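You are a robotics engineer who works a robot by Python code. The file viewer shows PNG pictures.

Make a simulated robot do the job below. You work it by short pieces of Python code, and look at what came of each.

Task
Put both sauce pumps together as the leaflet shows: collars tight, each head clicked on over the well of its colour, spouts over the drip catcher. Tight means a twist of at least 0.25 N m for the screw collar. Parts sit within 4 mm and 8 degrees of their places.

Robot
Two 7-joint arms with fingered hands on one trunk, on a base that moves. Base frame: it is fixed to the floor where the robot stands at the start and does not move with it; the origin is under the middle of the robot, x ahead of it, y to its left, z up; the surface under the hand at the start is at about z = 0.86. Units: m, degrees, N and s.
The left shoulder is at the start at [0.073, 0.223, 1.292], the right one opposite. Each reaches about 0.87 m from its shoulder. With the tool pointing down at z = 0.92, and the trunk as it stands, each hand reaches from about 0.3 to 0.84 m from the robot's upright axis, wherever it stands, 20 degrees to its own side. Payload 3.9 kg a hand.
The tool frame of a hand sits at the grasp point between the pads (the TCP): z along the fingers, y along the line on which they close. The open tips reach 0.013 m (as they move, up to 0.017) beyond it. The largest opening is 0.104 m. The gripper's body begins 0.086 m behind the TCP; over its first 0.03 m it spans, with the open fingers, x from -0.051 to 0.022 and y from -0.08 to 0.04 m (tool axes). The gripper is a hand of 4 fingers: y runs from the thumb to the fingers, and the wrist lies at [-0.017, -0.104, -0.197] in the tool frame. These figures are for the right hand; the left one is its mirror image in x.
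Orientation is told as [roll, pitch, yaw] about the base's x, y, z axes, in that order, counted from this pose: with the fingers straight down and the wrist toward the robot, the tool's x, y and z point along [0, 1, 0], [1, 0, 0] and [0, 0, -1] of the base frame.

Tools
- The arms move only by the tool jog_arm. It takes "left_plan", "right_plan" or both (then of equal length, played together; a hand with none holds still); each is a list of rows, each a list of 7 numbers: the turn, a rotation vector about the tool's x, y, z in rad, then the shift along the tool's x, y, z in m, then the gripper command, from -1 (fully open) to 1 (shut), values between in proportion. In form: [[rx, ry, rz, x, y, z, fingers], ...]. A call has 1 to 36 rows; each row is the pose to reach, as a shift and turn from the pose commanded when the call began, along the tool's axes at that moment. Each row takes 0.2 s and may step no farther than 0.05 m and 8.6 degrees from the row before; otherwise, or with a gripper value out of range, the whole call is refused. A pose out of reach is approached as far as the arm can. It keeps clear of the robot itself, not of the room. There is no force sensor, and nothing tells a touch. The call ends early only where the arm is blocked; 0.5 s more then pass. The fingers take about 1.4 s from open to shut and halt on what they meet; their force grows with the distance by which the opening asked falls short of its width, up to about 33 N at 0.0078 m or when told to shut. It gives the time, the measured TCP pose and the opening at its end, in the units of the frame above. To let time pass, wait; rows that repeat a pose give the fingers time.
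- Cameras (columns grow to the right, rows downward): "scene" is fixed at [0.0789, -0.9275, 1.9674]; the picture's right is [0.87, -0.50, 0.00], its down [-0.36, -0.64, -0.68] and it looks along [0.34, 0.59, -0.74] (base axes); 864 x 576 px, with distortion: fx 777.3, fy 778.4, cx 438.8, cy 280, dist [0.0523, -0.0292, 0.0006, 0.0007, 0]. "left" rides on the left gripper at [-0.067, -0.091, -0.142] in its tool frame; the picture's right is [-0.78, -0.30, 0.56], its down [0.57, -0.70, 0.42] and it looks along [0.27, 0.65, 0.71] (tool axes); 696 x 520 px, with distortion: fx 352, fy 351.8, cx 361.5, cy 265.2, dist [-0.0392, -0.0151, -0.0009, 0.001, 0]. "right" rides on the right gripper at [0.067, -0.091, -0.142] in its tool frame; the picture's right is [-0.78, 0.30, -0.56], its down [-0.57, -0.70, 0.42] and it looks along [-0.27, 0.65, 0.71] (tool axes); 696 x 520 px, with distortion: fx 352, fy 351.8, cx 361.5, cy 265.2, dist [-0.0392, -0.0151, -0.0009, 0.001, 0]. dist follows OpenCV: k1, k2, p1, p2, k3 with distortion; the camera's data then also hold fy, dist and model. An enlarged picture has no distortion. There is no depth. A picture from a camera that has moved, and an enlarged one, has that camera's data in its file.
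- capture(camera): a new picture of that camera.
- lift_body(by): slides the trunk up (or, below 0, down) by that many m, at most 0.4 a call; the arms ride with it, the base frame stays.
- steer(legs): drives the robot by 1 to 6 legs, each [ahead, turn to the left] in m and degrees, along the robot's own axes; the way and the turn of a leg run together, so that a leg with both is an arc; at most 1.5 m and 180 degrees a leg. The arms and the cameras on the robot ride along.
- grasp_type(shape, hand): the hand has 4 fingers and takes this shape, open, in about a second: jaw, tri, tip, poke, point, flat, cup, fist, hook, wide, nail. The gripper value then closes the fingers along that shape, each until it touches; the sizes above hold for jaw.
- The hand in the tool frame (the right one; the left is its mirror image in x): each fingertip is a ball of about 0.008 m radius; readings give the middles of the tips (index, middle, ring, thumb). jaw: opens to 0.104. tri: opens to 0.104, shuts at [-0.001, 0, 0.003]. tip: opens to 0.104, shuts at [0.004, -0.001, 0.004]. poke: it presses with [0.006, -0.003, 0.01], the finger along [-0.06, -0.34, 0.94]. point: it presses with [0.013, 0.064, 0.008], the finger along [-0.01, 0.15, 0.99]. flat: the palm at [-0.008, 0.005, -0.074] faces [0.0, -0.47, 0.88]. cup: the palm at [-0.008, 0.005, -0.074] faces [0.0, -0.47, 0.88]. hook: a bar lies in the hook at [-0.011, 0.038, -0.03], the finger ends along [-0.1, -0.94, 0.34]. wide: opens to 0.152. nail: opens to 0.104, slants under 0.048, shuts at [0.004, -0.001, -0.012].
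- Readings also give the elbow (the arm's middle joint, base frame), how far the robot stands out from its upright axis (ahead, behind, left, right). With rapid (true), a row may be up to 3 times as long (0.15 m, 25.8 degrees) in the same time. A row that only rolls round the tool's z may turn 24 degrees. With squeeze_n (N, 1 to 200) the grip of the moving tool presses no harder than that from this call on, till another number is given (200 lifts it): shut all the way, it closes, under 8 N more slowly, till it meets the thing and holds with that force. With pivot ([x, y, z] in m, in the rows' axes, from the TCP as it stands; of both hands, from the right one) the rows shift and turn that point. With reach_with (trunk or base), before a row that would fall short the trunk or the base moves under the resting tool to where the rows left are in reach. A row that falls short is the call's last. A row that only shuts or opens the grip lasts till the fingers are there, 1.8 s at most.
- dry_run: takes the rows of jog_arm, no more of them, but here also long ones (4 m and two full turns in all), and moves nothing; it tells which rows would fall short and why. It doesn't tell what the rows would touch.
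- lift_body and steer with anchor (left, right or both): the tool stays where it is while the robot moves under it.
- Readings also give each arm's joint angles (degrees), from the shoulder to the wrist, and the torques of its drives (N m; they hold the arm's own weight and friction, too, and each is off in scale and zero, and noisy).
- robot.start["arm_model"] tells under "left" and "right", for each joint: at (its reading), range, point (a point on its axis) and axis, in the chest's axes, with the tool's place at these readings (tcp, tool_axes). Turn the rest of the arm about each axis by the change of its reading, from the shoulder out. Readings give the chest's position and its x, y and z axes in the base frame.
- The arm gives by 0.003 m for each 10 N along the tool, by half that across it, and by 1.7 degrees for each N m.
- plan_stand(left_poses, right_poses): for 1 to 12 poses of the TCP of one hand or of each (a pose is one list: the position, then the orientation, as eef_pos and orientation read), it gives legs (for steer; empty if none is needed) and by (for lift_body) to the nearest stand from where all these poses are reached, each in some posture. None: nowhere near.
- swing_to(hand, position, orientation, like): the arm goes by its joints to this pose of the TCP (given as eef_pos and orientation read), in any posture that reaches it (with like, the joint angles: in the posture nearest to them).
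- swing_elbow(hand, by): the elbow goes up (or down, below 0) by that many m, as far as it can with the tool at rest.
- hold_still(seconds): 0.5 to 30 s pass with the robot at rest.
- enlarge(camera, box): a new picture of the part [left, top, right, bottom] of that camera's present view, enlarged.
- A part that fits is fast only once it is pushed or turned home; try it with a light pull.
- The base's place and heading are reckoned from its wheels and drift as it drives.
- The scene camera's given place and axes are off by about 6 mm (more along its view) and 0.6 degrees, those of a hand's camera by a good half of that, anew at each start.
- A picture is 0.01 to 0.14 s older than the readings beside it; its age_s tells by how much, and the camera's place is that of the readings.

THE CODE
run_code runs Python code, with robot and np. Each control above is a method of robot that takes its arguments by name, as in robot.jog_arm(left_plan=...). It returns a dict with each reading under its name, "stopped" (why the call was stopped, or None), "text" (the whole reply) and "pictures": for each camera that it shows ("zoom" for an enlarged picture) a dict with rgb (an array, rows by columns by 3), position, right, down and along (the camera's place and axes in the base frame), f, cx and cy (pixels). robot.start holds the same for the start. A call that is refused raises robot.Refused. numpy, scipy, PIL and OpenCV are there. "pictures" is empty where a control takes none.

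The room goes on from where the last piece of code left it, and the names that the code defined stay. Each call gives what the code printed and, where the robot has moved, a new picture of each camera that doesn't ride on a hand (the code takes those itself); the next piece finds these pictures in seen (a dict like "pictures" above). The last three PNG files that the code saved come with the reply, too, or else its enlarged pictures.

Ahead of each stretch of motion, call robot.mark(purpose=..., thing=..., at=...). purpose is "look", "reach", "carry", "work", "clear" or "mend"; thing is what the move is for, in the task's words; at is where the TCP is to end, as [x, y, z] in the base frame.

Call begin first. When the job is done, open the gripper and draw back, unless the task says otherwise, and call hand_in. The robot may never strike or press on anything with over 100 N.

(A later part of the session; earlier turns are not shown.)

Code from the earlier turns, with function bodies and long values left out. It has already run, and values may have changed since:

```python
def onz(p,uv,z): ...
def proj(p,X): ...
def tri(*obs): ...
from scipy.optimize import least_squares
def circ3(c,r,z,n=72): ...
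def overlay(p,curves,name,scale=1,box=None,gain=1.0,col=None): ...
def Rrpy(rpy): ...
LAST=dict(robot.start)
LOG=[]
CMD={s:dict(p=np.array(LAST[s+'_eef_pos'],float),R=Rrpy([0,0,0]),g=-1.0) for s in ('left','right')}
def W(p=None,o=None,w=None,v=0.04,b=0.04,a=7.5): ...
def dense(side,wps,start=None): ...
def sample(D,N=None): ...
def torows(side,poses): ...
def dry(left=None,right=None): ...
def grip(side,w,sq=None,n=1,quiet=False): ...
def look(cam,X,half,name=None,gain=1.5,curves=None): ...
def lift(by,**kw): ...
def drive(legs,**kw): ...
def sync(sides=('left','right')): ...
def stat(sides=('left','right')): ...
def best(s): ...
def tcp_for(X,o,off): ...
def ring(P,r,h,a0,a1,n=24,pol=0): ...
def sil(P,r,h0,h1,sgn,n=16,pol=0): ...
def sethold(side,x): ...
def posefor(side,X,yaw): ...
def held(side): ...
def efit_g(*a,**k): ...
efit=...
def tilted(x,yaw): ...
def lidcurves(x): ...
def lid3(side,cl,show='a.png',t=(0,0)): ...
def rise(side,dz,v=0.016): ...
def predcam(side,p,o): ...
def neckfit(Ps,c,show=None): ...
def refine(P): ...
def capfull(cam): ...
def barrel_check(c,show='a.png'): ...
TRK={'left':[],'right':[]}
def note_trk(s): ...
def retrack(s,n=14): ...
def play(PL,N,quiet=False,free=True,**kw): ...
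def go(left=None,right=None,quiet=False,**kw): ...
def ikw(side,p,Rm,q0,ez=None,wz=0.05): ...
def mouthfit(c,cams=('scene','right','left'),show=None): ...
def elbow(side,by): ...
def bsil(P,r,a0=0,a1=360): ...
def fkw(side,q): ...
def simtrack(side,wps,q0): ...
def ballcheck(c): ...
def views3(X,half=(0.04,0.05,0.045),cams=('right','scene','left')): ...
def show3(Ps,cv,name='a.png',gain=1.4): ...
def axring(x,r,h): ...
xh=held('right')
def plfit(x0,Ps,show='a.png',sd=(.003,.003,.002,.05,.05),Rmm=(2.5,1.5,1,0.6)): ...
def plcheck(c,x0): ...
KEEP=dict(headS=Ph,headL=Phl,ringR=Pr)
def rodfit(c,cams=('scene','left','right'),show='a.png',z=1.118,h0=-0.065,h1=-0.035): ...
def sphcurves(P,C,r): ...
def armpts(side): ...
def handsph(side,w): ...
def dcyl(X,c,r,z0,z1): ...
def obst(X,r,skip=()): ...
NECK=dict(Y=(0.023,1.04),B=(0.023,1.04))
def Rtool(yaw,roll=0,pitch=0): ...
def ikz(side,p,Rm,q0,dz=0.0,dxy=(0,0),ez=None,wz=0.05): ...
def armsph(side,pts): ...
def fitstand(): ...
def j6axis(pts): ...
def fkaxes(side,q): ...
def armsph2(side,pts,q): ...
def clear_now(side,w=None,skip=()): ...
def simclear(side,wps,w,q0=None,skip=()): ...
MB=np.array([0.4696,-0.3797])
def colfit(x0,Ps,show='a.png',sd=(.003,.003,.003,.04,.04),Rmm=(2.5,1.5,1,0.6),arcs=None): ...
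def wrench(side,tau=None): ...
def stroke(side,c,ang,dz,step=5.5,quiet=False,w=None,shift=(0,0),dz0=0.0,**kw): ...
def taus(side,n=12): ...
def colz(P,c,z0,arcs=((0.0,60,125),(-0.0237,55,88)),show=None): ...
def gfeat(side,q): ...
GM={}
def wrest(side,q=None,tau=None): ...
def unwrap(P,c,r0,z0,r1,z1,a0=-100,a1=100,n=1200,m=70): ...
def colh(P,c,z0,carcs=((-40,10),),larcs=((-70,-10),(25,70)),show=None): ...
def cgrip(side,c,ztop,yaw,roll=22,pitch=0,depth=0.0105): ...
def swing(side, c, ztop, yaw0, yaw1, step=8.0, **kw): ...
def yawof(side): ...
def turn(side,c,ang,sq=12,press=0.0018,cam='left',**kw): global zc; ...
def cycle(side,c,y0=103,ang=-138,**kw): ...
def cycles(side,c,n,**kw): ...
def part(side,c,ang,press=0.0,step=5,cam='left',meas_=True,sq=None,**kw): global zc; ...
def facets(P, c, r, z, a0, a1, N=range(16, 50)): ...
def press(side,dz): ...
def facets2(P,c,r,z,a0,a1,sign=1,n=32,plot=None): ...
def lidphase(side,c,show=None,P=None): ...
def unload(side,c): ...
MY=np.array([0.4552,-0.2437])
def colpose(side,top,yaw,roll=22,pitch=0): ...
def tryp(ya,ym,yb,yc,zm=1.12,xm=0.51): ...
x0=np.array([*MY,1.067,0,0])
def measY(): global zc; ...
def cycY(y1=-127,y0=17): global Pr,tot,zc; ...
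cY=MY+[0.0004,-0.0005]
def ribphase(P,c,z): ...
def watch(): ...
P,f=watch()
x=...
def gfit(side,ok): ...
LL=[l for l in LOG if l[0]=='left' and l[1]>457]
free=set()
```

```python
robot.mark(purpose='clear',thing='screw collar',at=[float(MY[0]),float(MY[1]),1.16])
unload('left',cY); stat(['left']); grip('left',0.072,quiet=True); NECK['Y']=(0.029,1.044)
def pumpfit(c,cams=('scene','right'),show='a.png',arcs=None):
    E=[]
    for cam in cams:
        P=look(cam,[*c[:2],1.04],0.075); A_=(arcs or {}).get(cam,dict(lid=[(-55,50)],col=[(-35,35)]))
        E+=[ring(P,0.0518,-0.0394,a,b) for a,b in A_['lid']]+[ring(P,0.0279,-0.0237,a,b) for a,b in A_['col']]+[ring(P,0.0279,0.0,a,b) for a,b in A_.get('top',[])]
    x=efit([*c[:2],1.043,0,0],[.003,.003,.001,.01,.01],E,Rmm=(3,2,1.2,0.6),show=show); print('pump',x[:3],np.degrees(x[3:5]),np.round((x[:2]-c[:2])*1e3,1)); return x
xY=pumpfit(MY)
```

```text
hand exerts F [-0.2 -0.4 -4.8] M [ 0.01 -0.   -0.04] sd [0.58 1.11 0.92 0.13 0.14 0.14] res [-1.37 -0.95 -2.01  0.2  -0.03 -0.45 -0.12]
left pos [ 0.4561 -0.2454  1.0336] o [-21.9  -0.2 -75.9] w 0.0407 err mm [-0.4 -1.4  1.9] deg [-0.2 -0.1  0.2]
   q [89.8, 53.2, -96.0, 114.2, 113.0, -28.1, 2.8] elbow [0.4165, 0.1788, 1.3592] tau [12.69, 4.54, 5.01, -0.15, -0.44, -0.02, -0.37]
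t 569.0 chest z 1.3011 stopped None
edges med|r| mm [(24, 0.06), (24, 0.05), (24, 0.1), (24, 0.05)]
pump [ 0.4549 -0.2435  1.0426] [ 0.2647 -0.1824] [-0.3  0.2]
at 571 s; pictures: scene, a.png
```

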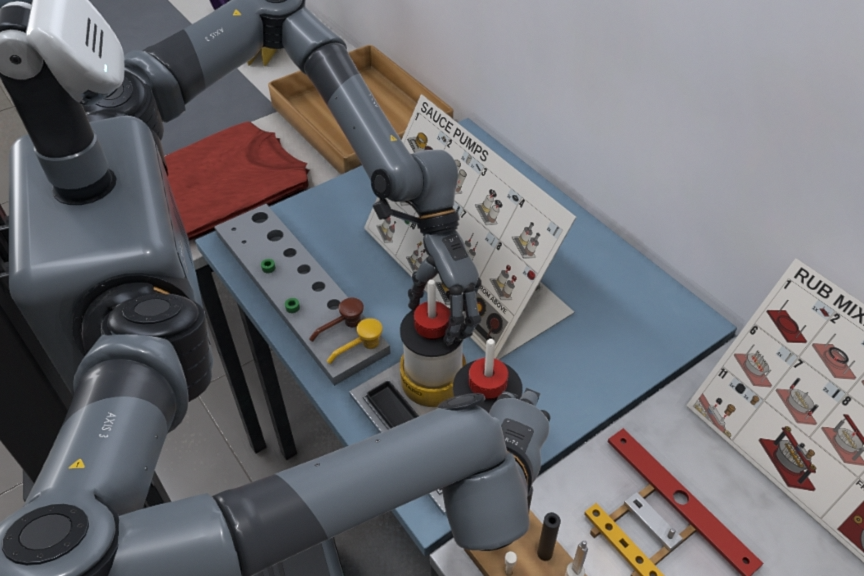

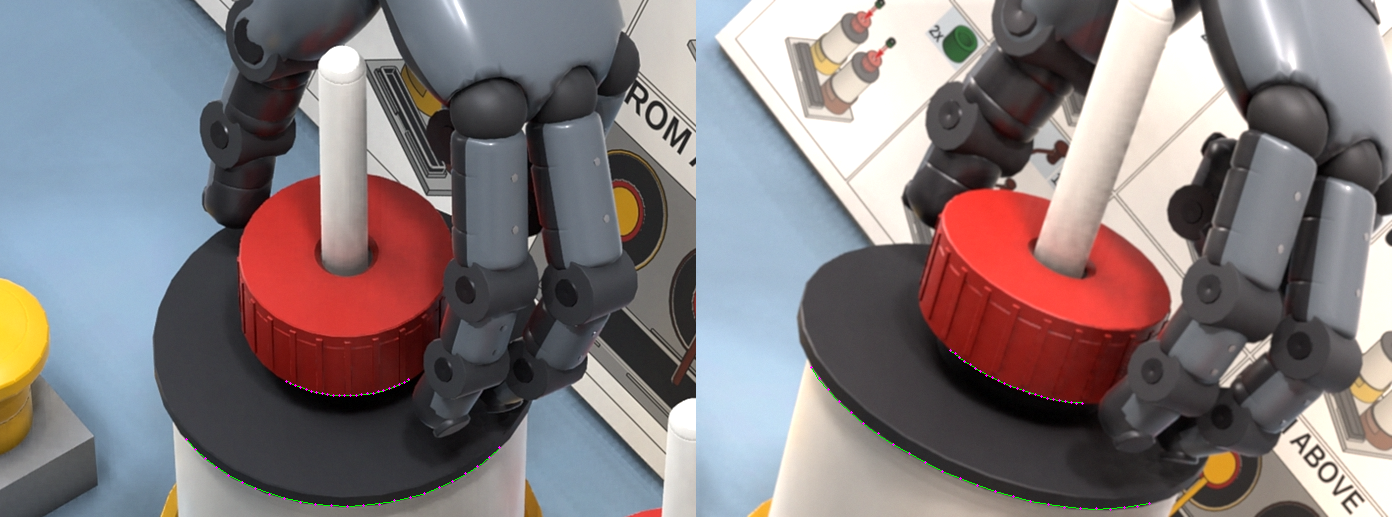

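```python
xB=pumpfit(MB,arcs={'scene':dict(lid=[(-80,-45)],col=[(-70,-15)],top=[(100,160),(200,260)]),'right':dict(lid=[(-60,10)],col=[(-50,50)],top=[(100,150),(210,260)])},show=None)
# rings
R1=np.array([0.3057,0.1315,0.897]); R2=np.array([0.319,0.024,0.897])
Pa=look('scene',R1,0.03); Pk=KEEP['ringR']
E=[ring(Pk,5,0,95,265),ring(Pk,6,0,0,355),ring(Pk,5,7,-60,60),ring(Pa,5,0,95,265),ring(Pa,6,0,0,355),ring(Pa,5,7,-70,70)]
xg=efit([*R1,0,0,0.013,0.0082,-0.014],[.002,.002,.002,1e-5,1e-5,.001,.001,.002],E,Rmm=(2,1.2,0.6),show='a.png'); print(xg)
P=capfull('scene'); R2=onz(P,(292,303),xg[2]); Pb=look('scene',R2,0.03)
E=[ring(Pb,float(xg[5]),0,95,265),ring(Pb,float(xg[6]),0,0,355),ring(Pb,float(xg[5]),float(xg[7]),-70,70)]
x2=efit([*R2,0,0],[.003,.003,1e-5,1e-5,1e-5],E,Rmm=(3,2,1.2,0.6),show='b.png'); print(x2)
R1=xg[:3].copy(); R2=x2[:3].copy()
```

```text
edges med|r| mm [(14, 0.19), (16, 0.15), (24, 0.12), (23, 0.25), (23, 0.06), (22, 0.27), (24, 0.07), (24, 0.09)]
pump [ 0.4707 -0.3807  1.0438] [-0.346  -0.5202] [ 1.1 -1. ]
edges med|r| mm [(24, 0.02), (24, 0.03), (24, 0.13), (24, 0.13), (20, 0.16), (24, 0.05)]
[ 0.3055  0.1305  0.8973  0.      0.      0.0129  0.0082 -0.0135]
edges med|r| mm [(24, 0.1), (19, 0.12), (24, 0.03)]
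[0.3065 0.0152 0.8973 0.     0.    ]
at 571 s; pictures: a.png, b.png
```

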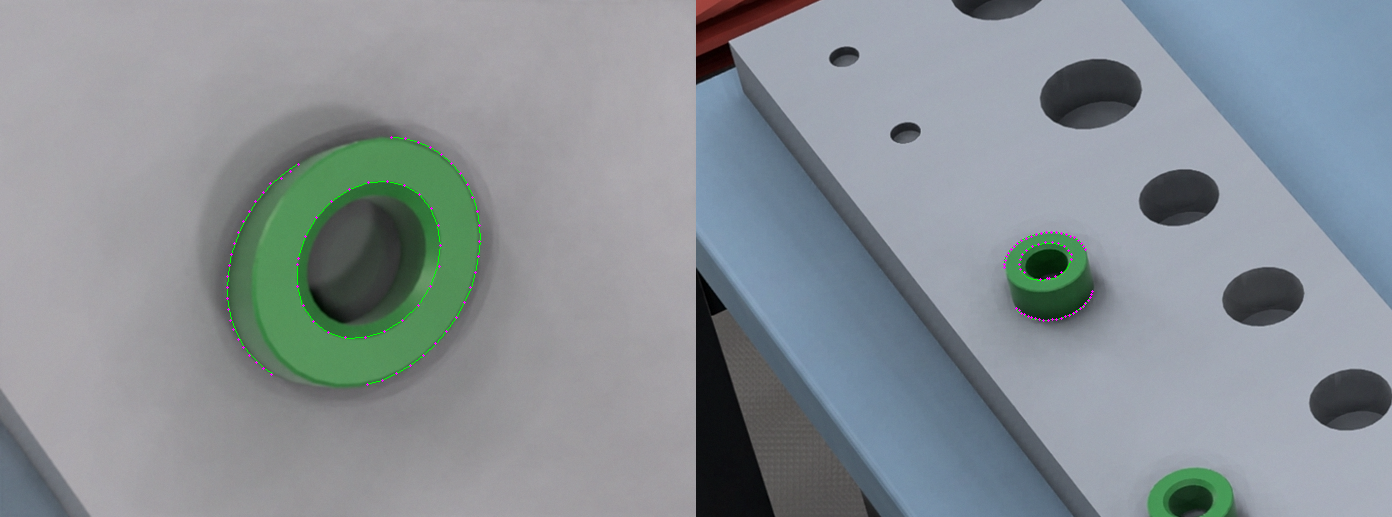

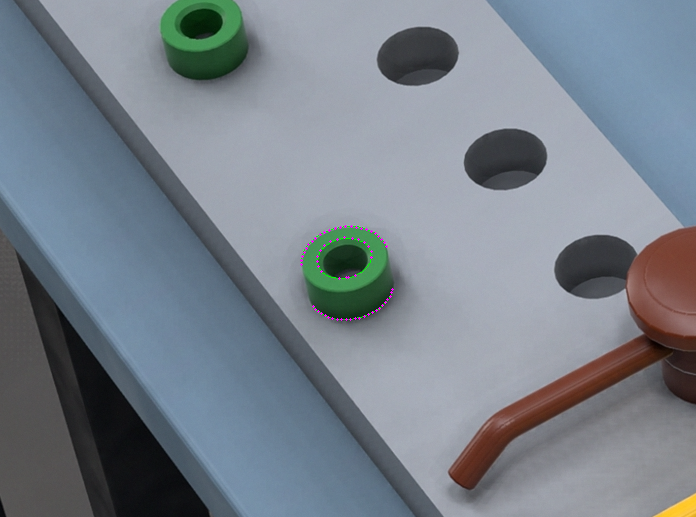

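```python
HY=np.array([0.39,-0.125,0.92]); 
Pr=look('right',[0.36,-0.11,0.905],0.065,'a.png',gain=1.3)
Psc=KEEP['headS']; Pl=KEEP['headL']
Pr2=look('right',HY,0.04,'b.png',gain=1.3)
print(onz(Psc,(590,288),0.925),onz(Psc,(480,160),0.925))
```

```text
[ 0.3943 -0.129   0.925 ] [ 0.3879 -0.0696  0.925 ]
at 571 s; pictures: a.png, b.png
```

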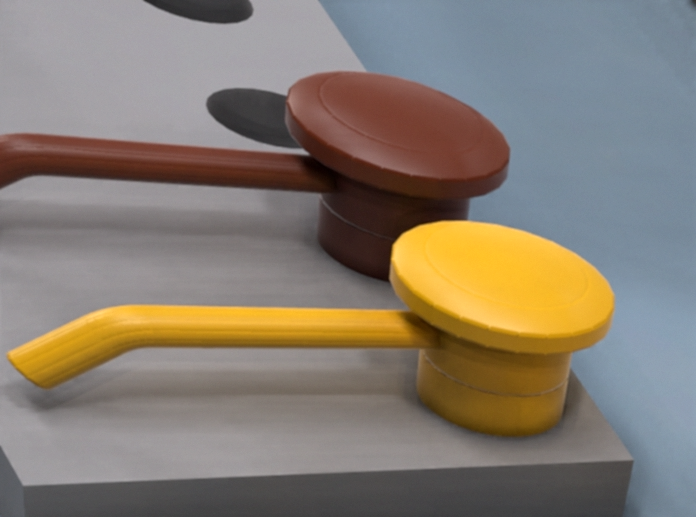

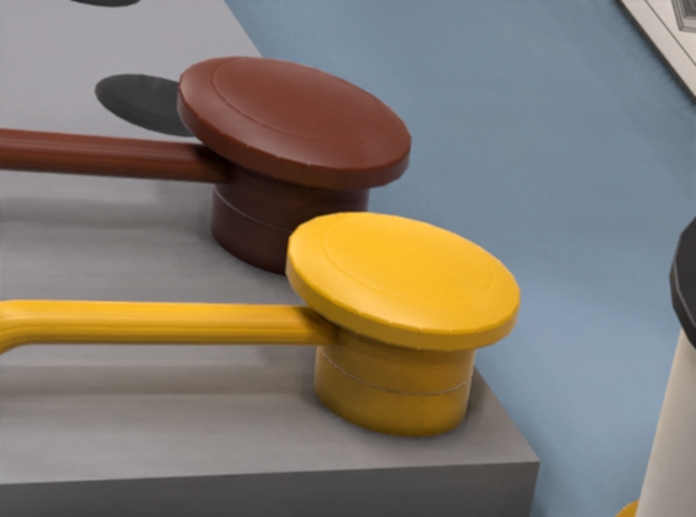

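```python
c0=tri((Pr2,(404,274)),(Psc,(590,291))); print(c0)
x0=np.r_[c0[:2],c0[2]-0.001,0,0,0.021,-0.004,0.0145,0.8833-c0[2]+0.001]
def hedges(P,far=(100,260)): return [ring(P,5,0,*far),ring(P,5,6,-40,75),ring(P,7,8,-60,60)]
E=hedges(Pr2,(100,150))+[ring(Pr2,5,0,215,260)]+hedges(Psc,(100,170))+[ring(Pl,5,6,-80,0),ring(Pl,5,0,180,260),ring(Pl,7,8,-60,0)]
xh=efit(x0,[.003,.003,.003,1e-5,1e-5,.002,.002,.002,.004],E,Rmm=(2.5,1.5,1,0.6),show='a.png',gain=1.1); print(xh)
for nm,o in (('spout tip',((Pr,(27,370)),(Psc,(346,494)))),('bend',((Pr,(125,326)),(Psc,(384,436))))): print(nm,tri(*o))
print('root',onz(Psc,(535,357),0.905))
```

```text
(array([ 0.3945, -0.128 ,  0.9224]), [6.829857394609996e-05, 6.829857394611586e-05])
Traceback (most recent call last):
  File "code191", line 2, in <module>
    x0=np.r_[c0[:2],c0[2]-0.001,0,0,0.021,-0.004,0.0145,0.8833-c0[2]+0.001]
                    ~~^^^
IndexError: tuple index out of range
at 571 s; pictures: none, as the robot has not moved
```

```python
c0=c0[0]
x0=np.r_[c0[:2],c0[2]-0.001,0,0,0.021,-0.004,0.0145,0.8833-c0[2]+0.001]
def hedges(P,far=(100,260)): return [ring(P,5,0,*far),ring(P,5,6,-40,75),ring(P,7,8,-60,60)]
E=hedges(Pr2,(100,150))+[ring(Pr2,5,0,215,260)]+hedges(Psc,(100,170))+[ring(Pl,5,6,-80,0),ring(Pl,5,0,180,260),ring(Pl,7,8,-60,0)]
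xh=efit(x0,[.003,.003,.003,1e-5,1e-5,.002,.002,.002,.004],E,Rmm=(2.5,1.5,1,0.6),show='a.png',gain=1.1); print(xh)
for nm,o in (('spout tip',((Pr,(27,370)),(Psc,(346,494)))),('bend',((Pr,(125,326)),(Psc,(384,436))))): print(nm,tri(*o))
```

```text
edges med|r| mm [(24, 0.1), (24, 0.13), (24, 0.06), (24, 0.04), (24, 0.08), (24, 0.08), (24, 0.07), (22, 0.13), (24, 0.07), (20, 0.07)]
[ 0.3951 -0.1273  0.923   0.      0.      0.0217 -0.0062  0.0147 -0.0399]
spout tip (array([ 0.3103, -0.1378,  0.8939]), [0.00018982980011108036, 0.0001898298001111131])
bend (array([ 0.3267, -0.1302,  0.9017]), [0.0003420933147042966, 0.00034209331470440193])
at 571 s; pictures: a.png
```

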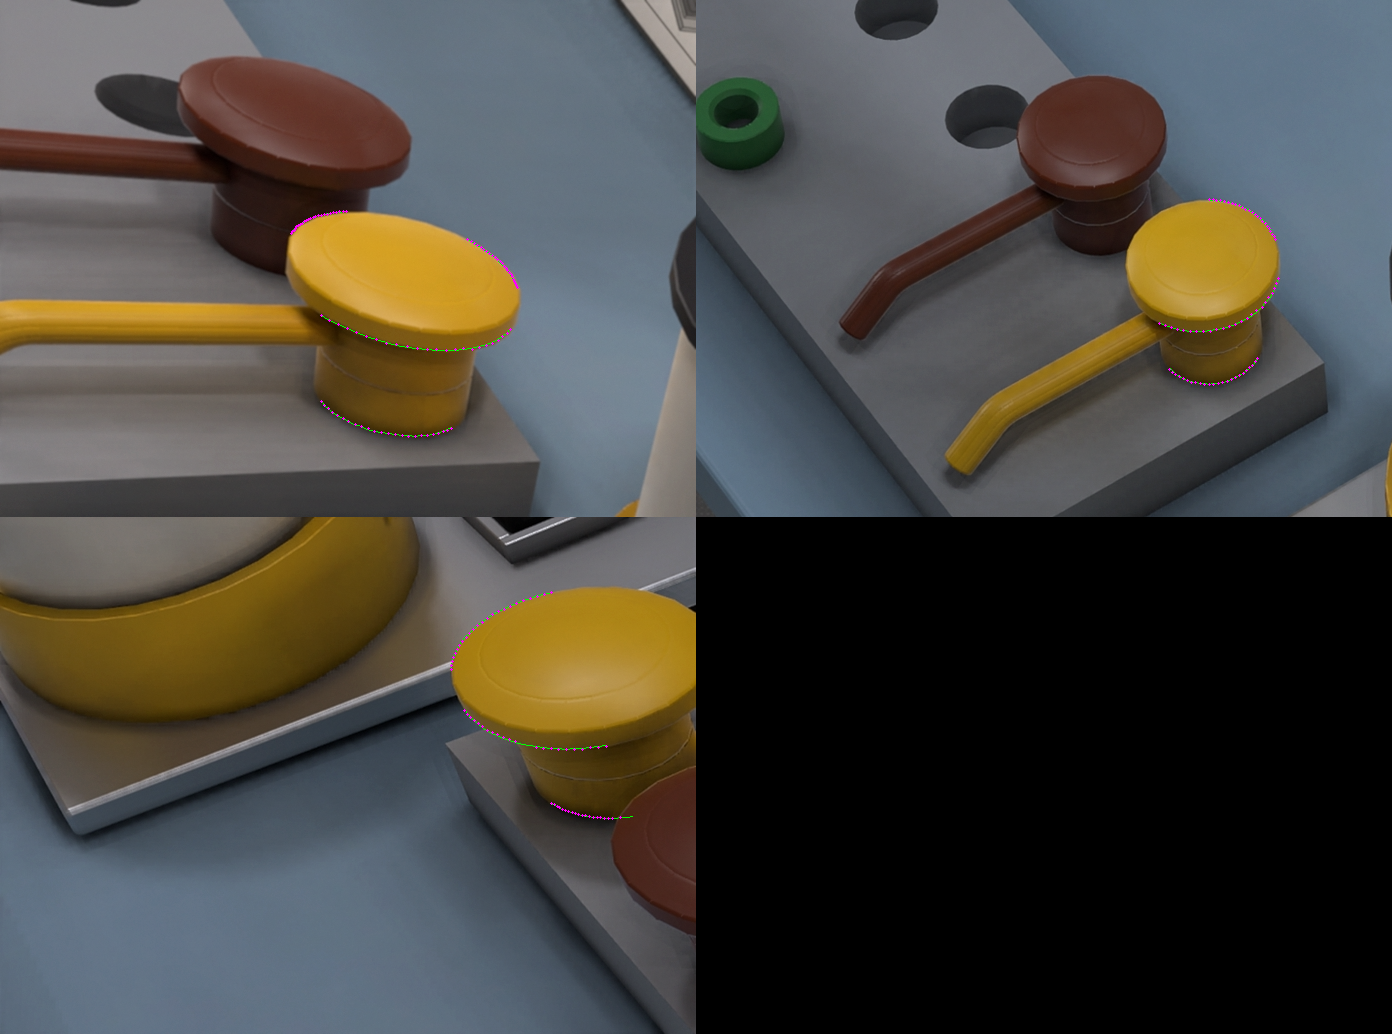

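```python
HYr=xh[:3].copy()
E=[ring(Psc,0.0217,0,100,260),ring(Psc,0.0217,-0.0062,-40,30),ring(Pr2,0.0217,0,100,260),ring(Pr2,0.0217,-0.0062,-40,75)]
xb=efit([0.3885,-0.068,0.923,0,0],[.003,.003,.0003,1e-5,1e-5],E,Rmm=(2.5,1.5,1,0.6)); HBr=xb[:3].copy(); print(HBr,onz(Psc,(240,358),0.894))
pl=CMD['left']['p'].copy()
for cand in (([0.56,0.08,1.20],[0,-22,-70]),([0.57,0.02,1.19],[-10,-20,-78]),([0.58,0.04,1.19],[-10,-22,-75])):
    wl=[W(pl+[0,0,0.125],v=0.016,b=0.006),W(cand[0],cand[1],w=0.04,v=0.04)]; print(cand); simclear('left',wl,0.072)
    Pp=predcam('left',*cand); print(np.round(proj(Pp,np.array([[*MY,1.04],[*MY,1.15],[*MB,1.04],[*MB,1.15],HYr,HBr]))).tolist(),Pp['position'])
q=np.array(LAST['right_joint angles']); 
for ez in (1.35,1.3,1.25,1.2,1.15):
    q,e,pts=ikw('right',CMD['right']['p'],CMD['right']['R'],q,ez); print(ez,round(e*1e3,1),np.round(q),pts[3])
    if ez==1.2: q12=q.copy()
```

```text
edges med|r| mm [(23, 0.1), (24, 0.03), (24, 0.1), (24, 0.08)]
[ 0.3884 -0.0679  0.923 ] [ 0.3037 -0.0778  0.894 ]
([0.56, 0.08, 1.2], [0, -22, -70])
hand (5, 'Yneck') arm (115, 'Yrod') ik 0.0 q end [ 86. 113. -84. 117. 157. -46. -63.] elbow [0.1928 0.3575 1.4094]
[[565.0, 171.0], [526.0, 93.0], [535.0, 134.0], [502.0, 71.0], [688.0, 281.0], [722.0, 322.0]] [0.4541 0.1861 1.2959]
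([0.57, 0.02, 1.19], [-10, -20, -78])
hand (5, 'Yneck') arm (115, 'Yrod') ik 0.0 q end [ 77.  96. -72. 105. 156. -57. -58.] elbow [0.2729 0.3366 1.3892]
[[515.0, 221.0], [486.0, 141.0], [478.0, 184.0], [452.0, 119.0], [631.0, 335.0], [672.0, 377.0]] [0.5047 0.1446 1.2989]
([0.58, 0.04, 1.19], [-10, -22, -75])
hand (5, 'Yneck') arm (115, 'Yrod') ik 0.0 q end [ 75.  98. -72. 103. 159. -56. -61.] elbow [0.2649 0.3405 1.3894]
[[536.0, 215.0], [508.0, 134.0], [500.0, 179.0], [475.0, 114.0], [651.0, 330.0], [690.0, 371.0]] [0.5073 0.1646 1.2941]
1.35 0.0 [ 117.  134. -121.  128.  131.  -48.  -45.] [-0.0634 -0.5977  1.3513]
1.3 0.0 [ 134.  141. -134.  128.  120.  -55.  -39.] [-0.0671 -0.5938  1.3004]
1.25 0.0 [ 143.  147. -139.  128.  113.  -61.  -36.] [-0.0643 -0.5873  1.2645]
1.2 0.2 [ 143.  147. -139.  128.  113.  -61.  -36.] [-0.0641 -0.5874  1.2644]
1.15 0.3 [ 143.  147. -139.  128.  113.  -61.  -36.] [-0.064  -0.5874  1.2643]
at 571 s; pictures: none, as the robot has not moved
```

```python
def ringpose(R,yaw,dz=0.0): return tcp_for(np.asarray(R)+[0,0,-0.0040+dz],[0,0,yaw],[-0.0005,0,0.0038])
def dryp(side,wps):
    Sm=sample(dense(side,wps)); k=int(np.ceil(len(Sm)/30)); Sm=Sm[::-1][::k][::-1]
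    print('   dry:',robot.dry_run(**{side+'_plan':torows(side,Sm)})['text'].split('\n')[0][:260])
for yaw in (40,60):
    wr=[W([0.44,-0.42,1.17],[0,0,25],w=0.04,v=0.04,b=0.06),W([0.42,-0.2,1.17],[0,0,30],v=0.045,b=0.08),W(ringpose(R2,yaw,0.09),[0,0,yaw],v=0.04,b=0.03),W(ringpose(R2,yaw,0.03),v=0.012)]
    q1=simclear('right',wr,0.05); dryp('right',wr)
    for nm,p,o in (('R2',ringpose(R2,yaw),yaw),('up',ringpose(R2,yaw,0.1),yaw),('mid',[0.40,-0.17,1.15],25),('B',[*MB,1.15],5),('B',[*MB,1.057],5),('B',[*MB,1.15],5),('mid',[0.40,-0.1,1.15],30),('R1',ringpose(R1,yaw),yaw)):
        q1,e,pts=ikw('right',p,Rrpy([0,0,o]),q1); print('  ',nm,round(e*1e3,1),np.round(q1),np.round(pts[3],2))
```

```text
hand (34, 'Yrod') arm (162, 'Bjar') ik 3.6 q end [ 19.  12. -84. 118.  -6. -80.  45.] elbow [ 0.1494 -0.3872  1.0308]
   dry: right hand would fall short: row 10, 11, 12, 13, 14, 15, 16, 17, 18, 19, 20, 21, 22 (row 10: the arm would meet the other arm; short by 0.027 m and 1.0 degrees; another posture of the arm reaches the last pose; with reach_with the robot looks for a place from 
   R2 0.0 [ 18.  13. -85. 114.  -7. -75.  46.] [ 0.14 -0.39  1.03]
   up 0.0 [ 22.   7. -81. 125.  -2. -91.  42.] [ 0.17 -0.36  1.03]
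   mid 1.7 [  30.   16.  -42.  144.   22. -115.   36.] [ 0.22 -0.42  1.07]
   B 0.0 [  21.   25.   -9.  138.   29. -111.   22.] [ 0.17 -0.48  1.07]
   B 0.0 [  7.  26. -15. 135.  21. -95.  19.] [ 0.1  -0.47  1.04]
   B 0.0 [  21.   25.   -9.  138.   29. -111.   22.] [ 0.17 -0.48  1.07]
   mid 0.0 [  35.    7.  -49.  136.   18. -114.   37.] [ 0.24 -0.37  1.07]
   R1 0.0 [ 27.  -8. -90.  92.  -4. -75.  55.] [ 0.19 -0.29  1.05]
hand (34, 'Yrod') arm (163, 'Bjar') ik 3.6 q end [ 19.  14. -79. 120.   8. -73.  21.] elbow [ 0.1484 -0.3974  1.0321]
   dry: right hand would fall short: row 10, 11, 12, 13, 14, 15, 16, 17, 18, 19, 20, 21, 22 (row 10: the arm would meet the other arm; short by 0.03 m and 3.0 degrees; another posture of the arm reaches the last pose; with reach_with the robot looks for a place from w
   R2 0.0 [ 18.  15. -80. 116.   7. -68.  21.] [ 0.14 -0.4   1.03]
   up 0.0 [ 22.  10. -75. 127.  12. -85.  22.] [ 0.17 -0.38  1.04]
   mid 1.7 [  30.   16.  -42.  144.   22. -115.   36.] [ 0.22 -0.42  1.07]
   B 0.0 [  21.   25.   -9.  138.   29. -111.   22.] [ 0.17 -0.48  1.07]
   B 0.0 [  7.  26. -15. 135.  21. -95.  19.] [ 0.1  -0.47  1.04]
   B 0.0 [  21.   25.   -9.  138.   29. -111.   22.] [ 0.17 -0.48  1.07]
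   mid 0.0 [  35.    7.  -49.  136.   18. -114.   37.] [ 0.24 -0.37  1.07]
   R1 0.0 [ 28.  -5. -86.  95.   8. -67.  32.] [ 0.19 -0.31  1.05]
at 571 s; pictures: scene
```

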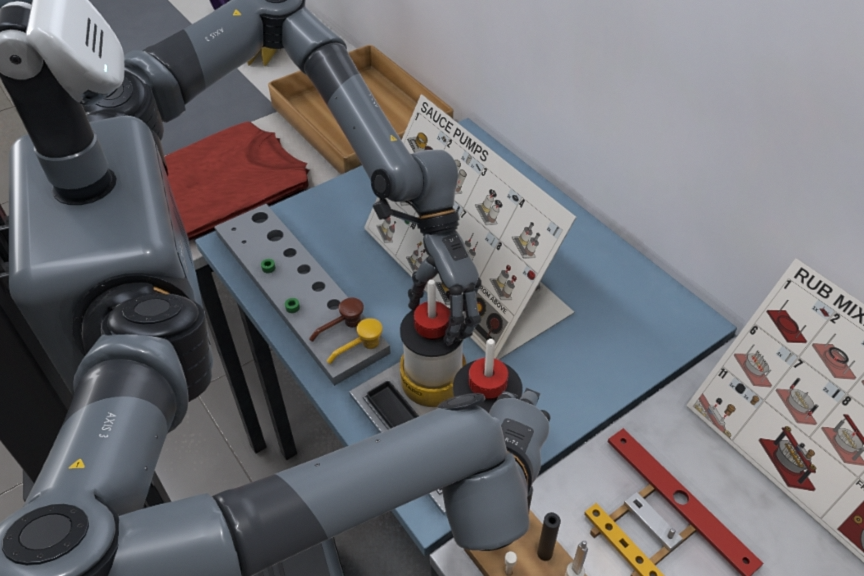

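```python
lift(0.14)
robot.mark(purpose='reach',thing='green ring',at=list(map(float,ringpose(R2,40))))
drive([[-0.10,0]]); fitstand(); sync()
for s in TRK: TRK[s].clear()
OBS=([0.56,0.11,1.20],[0,-22,-70])
wl=[W([0.48,-0.02,1.21],[-8,-12,-75],w=0.04,v=0.045,b=0.08),W(OBS[0],OBS[1],v=0.04)]; simclear('left',wl,0.06)
for yaw in (30,45):
    wr=[W([0.40,-0.44,1.20],[0,0,20],w=0.042,v=0.035,b=0.06),W([0.38,-0.2,1.15],[0,0,25],v=0.045,b=0.08),W(ringpose(R2,yaw,0.09),[0,0,yaw],v=0.04,b=0.03),W(ringpose(R2,yaw,0.03),v=0.012)]
    q1=simclear('right',wr,0.05); dry(left=wl,right=wr)
```

```text
left pos [ 0.4577 -0.2444  1.1706] o [-22.1   0.  -76.1] w 0.072 err mm [ 1.2 -0.4  1.3] deg [-0.   0.1  0. ]
   q [90.5, 52.9, -96.9, 114.0, 114.0, -27.7, 2.0] elbow [0.4187, 0.1756, 1.4989] tau [14.18, 6.65, 6.82, -0.03, -0.29, 0.34, -0.21]
right pos [ 0.3844 -0.5366  1.279 ] o [  5.  -14.9  35.1] w 0.0719 err mm [-0.6 -1.6  1.4] deg [-0.1  0.1  0.1]
   q [81.3, 128.2, -90.1, 126.0, 150.9, -42.1, -57.2] elbow [-0.0534, -0.5898, 1.5516] tau [5.76, 3.63, 7.81, -0.85, -0.1, 0.2, 0.08]
t 572.8 chest z 1.4399 stopped None

left pos [ 0.3569 -0.2267  1.1726] o [-21.8   0.  -76.3] w 0.072 err mm [0. 0. 0.] deg [0. 0. 0.]
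   q [90.6, 53.0, -96.9, 114.1, 114.0, -27.7, 2.1] elbow [0.3196, 0.1944, 1.5001] tau [14.22, 6.37, 6.46, -0.29, -0.41, 0.45, -0.21]
right pos [ 0.284  -0.5186  1.2814] o [  4.8 -15.1  35.1] w 0.0719 err mm [0. 0. 0.] deg [0. 0. 0.]
   q [81.4, 128.3, -90.0, 126.1, 150.9, -42.2, -57.2] elbow [-0.1476, -0.5742, 1.5517] tau [5.26, 3.4, 7.64, -0.6, 0.0, 0.41, 0.03]
t 574.5 chest z 1.4403 stopped None
left 9
right 61
stand [ 0.0002 -0.0002  0.0055] -> [-0.002  -0.0011  0.0087] rms 0.4590042862320629 [ 0.1  0.1  0.3  0.1 -0.5  0.2 -0.1 -0.2  0.6  0.8 -0.9  0.1]
hand (69, 'Yrod') arm (224, 'leaf') ik 0.0 q end [ 58.  86. -68.  87. 156. -46. -78.] elbow [0.1993 0.3462 1.4702]
hand (39, 'Yrod') arm (202, 'Yrod') ik 0.0 q end [  48.   12. -102.   89.    4.  -55.   83.] elbow [ 0.168  -0.3729  1.2438]
23 rows: every row is in reach
left fingertips at the last pose, as now bent (base frame): [[0.569, 0.062, 1.211], [0.59, 0.069, 1.211], [0.585, 0.14, 1.246], [0.552, 0.143, 1.179]]
right fingertips at the last pose, as now bent (base frame): [[0.342, 0.045, 0.922], [0.353, 0.026, 0.922], [0.318, -0.016, 0.98], [0.271, -0.01, 0.923]]
hand (39, 'Yrod') arm (193, 'Yrod') ik 0.0 q end [  49.   15. -102.   89.    8.  -44.   68.] elbow [ 0.1728 -0.3861  1.252 ]
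23 rows: every row is in reach
left fingertips at the last pose, as now bent (base frame): [[0.569, 0.062, 1.211], [0.59, 0.069, 1.211], [0.585, 0.14, 1.246], [0.552, 0.143, 1.179]]
right fingertips at the last pose, as now bent (base frame): [[0.333, 0.052, 0.922], [0.348, 0.036, 0.922], [0.326, -0.013, 0.98], [0.278, -0.019, 0.923]]
at 575 s; pictures: scene
```

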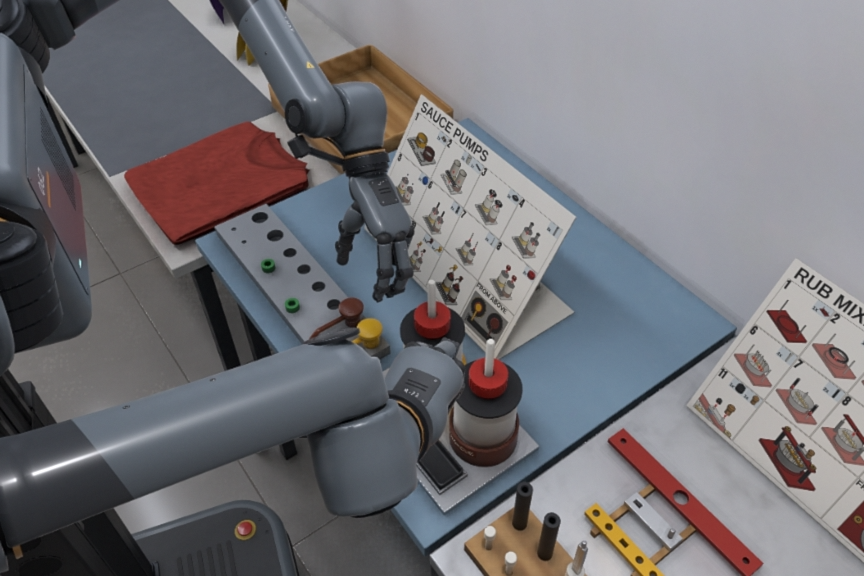

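```python
yaw=35
wr=[W([0.39,-0.45,1.21],[0,0,20],w=0.042,v=0.028,b=0.06),W([0.37,-0.2,1.15],[0,0,25],v=0.045,b=0.08),W(ringpose(R2,yaw,0.09),[0,0,yaw],v=0.04,b=0.03),W(ringpose(R2,yaw,0.03),v=0.012)]
go(left=wl,right=wr); fitstand(); stat()
Pr=look('right',R2,0.035)
E=[ring(Pr,0.0129,0,180,265),ring(Pr,0.0082,0,0,355),ring(Pr,0.0129,-0.0135,-80,-20)]
x2=efit([*R2,0,0],[.003,.003,1e-5,1e-5,1e-5],E,Rmm=(3,2,1.2,0.6),show='a.png'); print(x2[:3],R2)
```

```text
left pos [0.5635 0.1078 1.1969] o [ -0.3 -21.9 -69.9] w 0.0387 err mm [ 3.5 -2.2 -3.1] deg [-0.   0.3 -0. ]
   q [48.3, 84.2, -55.6, 88.0, 148.4, -47.3, -73.5] elbow [0.202, 0.3524, 1.4497] tau [12.74, 14.53, 7.02, 0.22, 0.22, 0.11, -0.2]
right pos [0.3084 0.0164 0.9261] o [ 0.   0.2 35.1] w 0.0409 err mm [ 2.2  0.8 -1. ] deg [-0.1  0.2  0.1]
   q [46.0, 13.5, -100.6, 88.7, 4.0, -51.2, 75.9] elbow [0.1617, -0.3794, 1.2395] tau [10.49, -1.83, 6.05, 7.0, -1.1, 0.11, 0.03]
t 580.2 chest z 1.4418 stopped None
left 112
right 36
stand [-0.002  -0.0011  0.0087] -> [-0.0009 -0.0009  0.0079] rms 0.4443591975269953 [ 0.3  1.1 -0.6 -1.9  0.5  0.  -0.3 -1.1 -0.7 -0.5  0.5 -1.8]
left pos [0.5648 0.1076 1.1969] o [ -0.3 -21.9 -70. ] w 0.0387 err mm [ 4.8 -2.4 -3.1] deg [-0.   0.3 -0.1]
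   q [48.3, 84.2, -55.6, 88.0, 148.4, -47.3, -73.5] elbow [0.202, 0.3524, 1.4497] tau [12.74, 14.53, 7.02, 0.22, 0.22, 0.11, -0.2]
right pos [0.3096 0.0164 0.9261] o [ 0.   0.2 35. ] w 0.0409 err mm [ 3.3  0.8 -1. ] deg [-0.1  0.2  0. ]
   q [46.0, 13.5, -100.6, 88.7, 4.0, -51.2, 75.9] elbow [0.1617, -0.3794, 1.2395] tau [10.49, -1.83, 6.05, 7.0, -1.1, 0.11, 0.03]
t 580.2 chest z 1.4418 stopped None
edges med|r| mm [(24, 0.1), (23, 0.09), (24, 0.06)]
[0.3064 0.0155 0.8973] [0.3065 0.0152 0.8973]
at 580 s; pictures: scene, a.png
```

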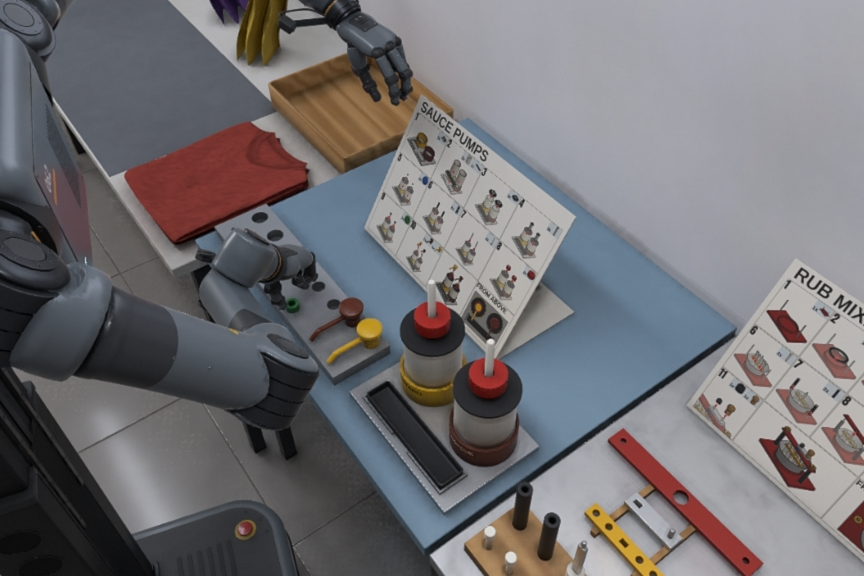

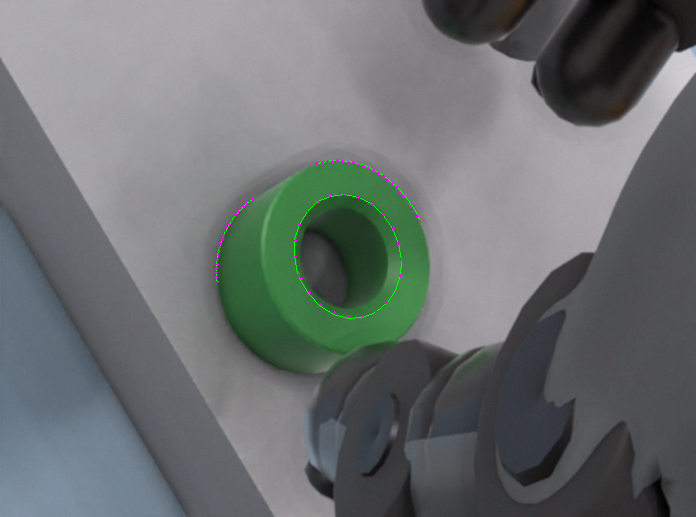

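```python
CMD['right']['p']=CMD['right']['p']+[0.0026,0.001,-0.0011]; CMD['left']['p']=CMD['left']['p']+[0.004,-0.002,-0.0028]
for s in TRK: TRK[s].clear()
R2=(R2+x2[:3])/2
go(right=[W(ringpose(R2,yaw,0.0008),w=0.038,v=0.007)])
p,Rm=best('right'); print('ring in tool mm',Rm.T@(R2-p)*1e3)
```

```text
right pos [0.3062 0.0143 0.8986] o [-0.1  0.2 35. ] w 0.0389 err mm [ 0.  -1.5  0.7] deg [-0.2  0.1  0.1]
   q [43.3, 11.6, -101.5, 83.1, 1.1, -47.9, 76.8] elbow [0.1554, -0.3734, 1.2306] tau [9.27, -2.5, 5.48, 7.24, -1.13, 0.07, 0.08]
t 581.9 chest z 1.4418 stopped None
ring in tool mm [0.8568 0.7684 0.2159]
at 582 s; pictures: scene
```

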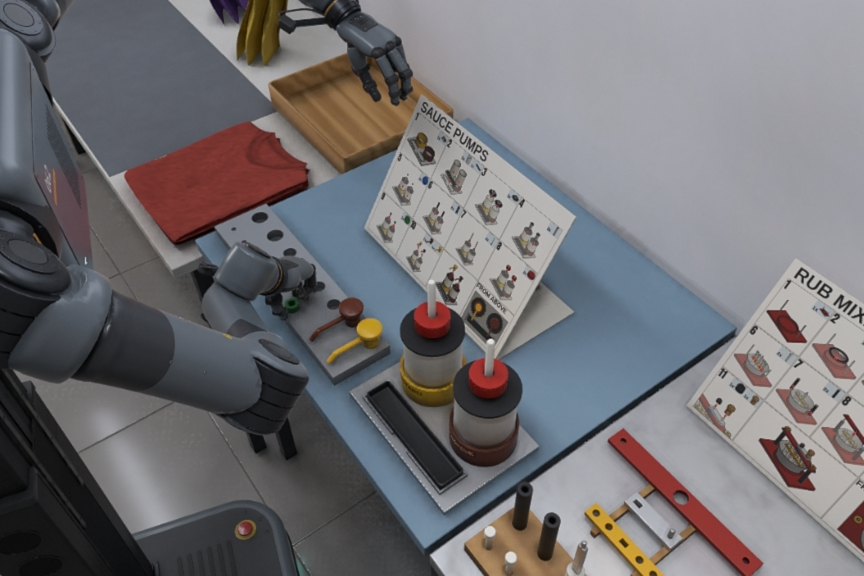

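```python
grip('right',0.0,8)
Ps=[look('right',R2,0.03),look('scene',R2,0.04)]
show3(Ps,[circ3(R2,0.0129,R2[2]),circ3(R2,0.0129,0.8835)],'a.png',gain=1.7)
```

```text
right pos [0.3055 0.014  0.8983] o [-0.1  0.2 35. ] w 0.0166 err mm [-0.7 -1.7  0.4] deg [-0.2  0.1  0.1]
   q [43.2, 11.7, -101.5, 83.2, 1.0, -48.0, 76.9] elbow [0.1509, -0.3715, 1.226] tau [9.71, -2.77, 5.59, 6.68, -1.13, 0.19, 0.06]
t 583.2 chest z 1.4418 stopped None
   tips [[0.0086, 0.0165, 0.0039], [-0.0108, 0.0136, 0.0042], [-0.0305, -0.0073, -0.0529], [-0.0005, -0.0212, 0.0032]]
at 583 s; pictures: scene, a.png
```

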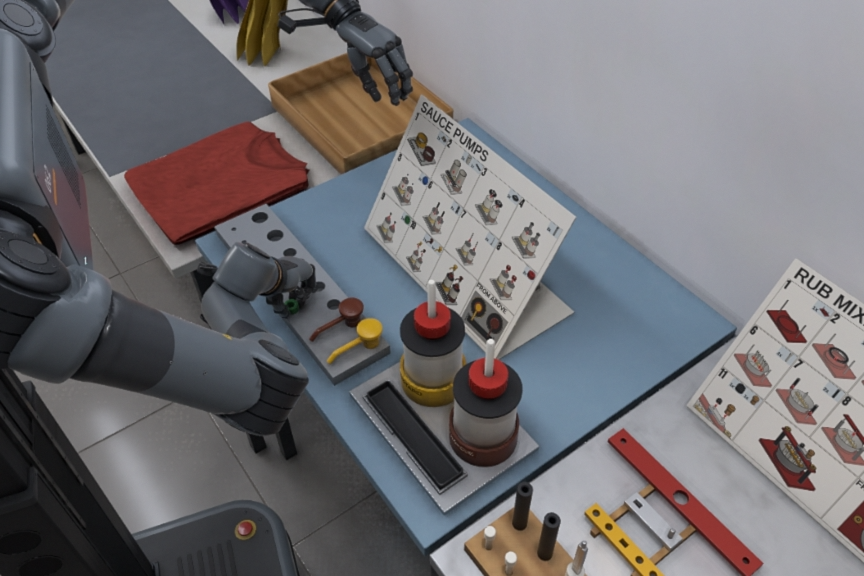

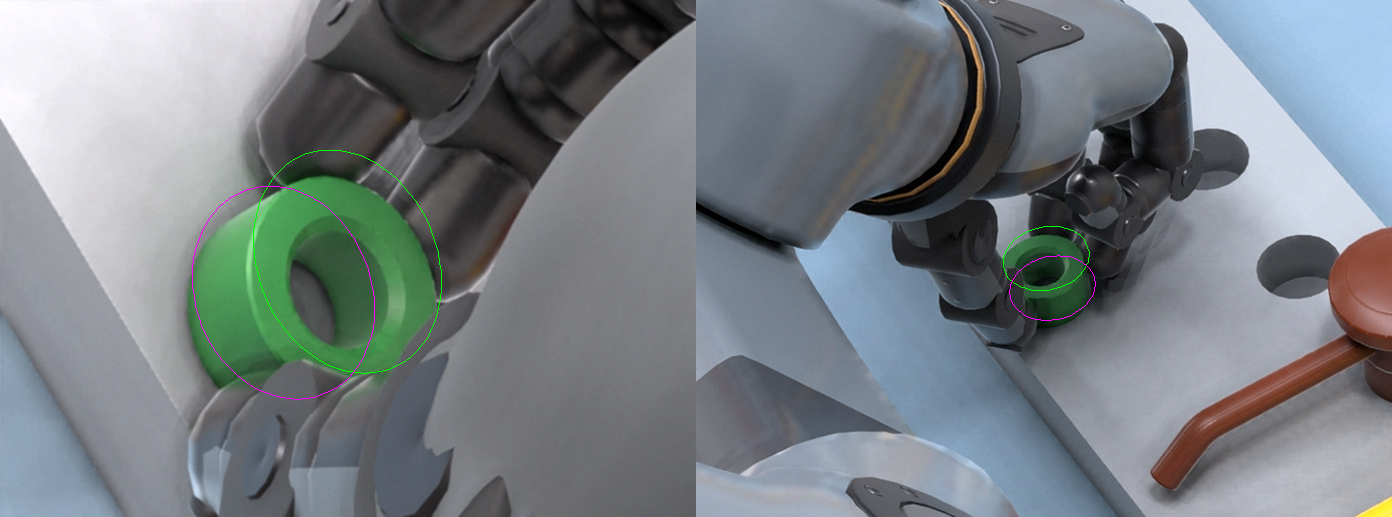

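```python
def ringfit(x0,Ps,sd=(.003,.003,.003,.06,.06),Rmm=(2.5,1.5,1,0.6),show='a.png',arcs=None):
    A_={'right':[(0.0129,0,195,260),(0.0082,0,0,355),(0.0129,-0.0135,-85,-15)],'scene':[(0.0082,0,0,355),(0.0129,-0.0135,-30,40),(0.0129,0,150,220)],'left':[(0.0129,0,150,210),(0.0129,-0.0135,-35,35),(0.0082,0,100,260)]}; A_.update(arcs or {})
    E=[ring(P,float(r),float(h),a,b,n=max(8,int((b-a)/8))) for P in Ps for r,h,a,b in A_[P['cam']]]
    x=efit(x0,sd,E,Rmm=Rmm,show=show,gain=1.6); print('ring',x[:3],np.degrees(x[3:5])); return x
c=onz(Ps[0],(340,283),R2[2]); x=ringfit(np.r_[c,0,0],Ps,sd=(.002,.002,.0005,.02,.02),show='b.png'); sethold('right',x)
MB=xB[:2].copy(); MY=xY[:2].copy()
Pq=[look(cm,[*MB,1.095],0.04) for cm in ('scene','left')]
E=[e for P in Pq for e in (sil(P,0.006,-0.03,-0.005,1),sil(P,0.006,-0.03,-0.005,-1),ring(P,0.0042,0,130,230))]
rB=efit([*MB,1.1185,0,0],[.002,.002,.0007,.005,.005],E,Rmm=(2,1.2,0.8),show=None); print('rod B',rB)
robot.mark(purpose='carry',thing='green ring',at=[float(MB[0]),float(MB[1]),1.058])
p0=CMD['right']['p'].copy(); pa,Ra=posefor('right',[0.33,-0.07,1.05],28); pb,Rb=posefor('right',[0.40,-0.30,1.16],10); pc,Rc_=posefor('right',[*rB[:2],1.162],5); pd,Rd=posefor('right',[*rB[:2],1.141],5)
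wr=[W(p0+[0,0,0.05],v=0.014,b=0.025),W(pa,Ra,v=0.035,b=0.06),W(pb,Rb,v=0.04,b=0.05),W(pc,Rc_,v=0.03,b=0.012),W(pd,Rd,v=0.007)]
simclear('right',wr,0.02); go(right=wr)
x0=held('right'); Ps=[look(cm,x0[:3]-[0,0,0.012],h) for cm,h in (('right',0.035),('scene',0.04),('left',0.04))]
x=ringfit(x0,Ps)
```

```text
edges med|r| mm [(8, 0.13), (40, 0.08), (8, 0.04), (38, 0.09), (7, 0.05), (8, 0.07)]
ring [0.304  0.013  0.8975] [0.8909 0.6453]
in hand [-0.0053 -1.6938 -0.0423] [-0.0007  0.0154 -0.9999]
edges med|r| mm [(13, 0.13), (14, 0.3), (24, 0.08), (16, 0.12), (16, 0.03), (24, 0.04)]
rod B [ 0.4705 -0.3804  1.118   0.0012  0.0013]
hand (11, 'Brod') arm (190, 'Brod') ik 0.0 q end [ 56.  74. -77. 117.  41. -46.  62.] elbow [ 0.0854 -0.5964  1.4252]
right pos [ 0.4726 -0.3808  1.1417] o [-0.1 -0.6  5. ] w 0.0167 err mm [ 0.4 -0.5  0.7] deg [-0.1  0.3  0. ]
   q [57.7, 73.8, -77.8, 116.6, 41.9, -45.8, 62.0] elbow [0.0833, -0.5966, 1.426] tau [13.43, 6.56, 8.9, 2.79, -1.18, 0.35, 0.05]
t 587.9 chest z 1.4406 stopped None
edges med|r| mm [(5, 0.21), (24, 0.24), (7, 0.1), (19, 0.11), (4, 0.06), (8, 0.15), None, (1, 0.01), (20, 0.05)]
ring [ 0.4707 -0.3817  1.1428] [-3.1584 -3.8718]
at 588 s; pictures: scene, b.png, a.png
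```

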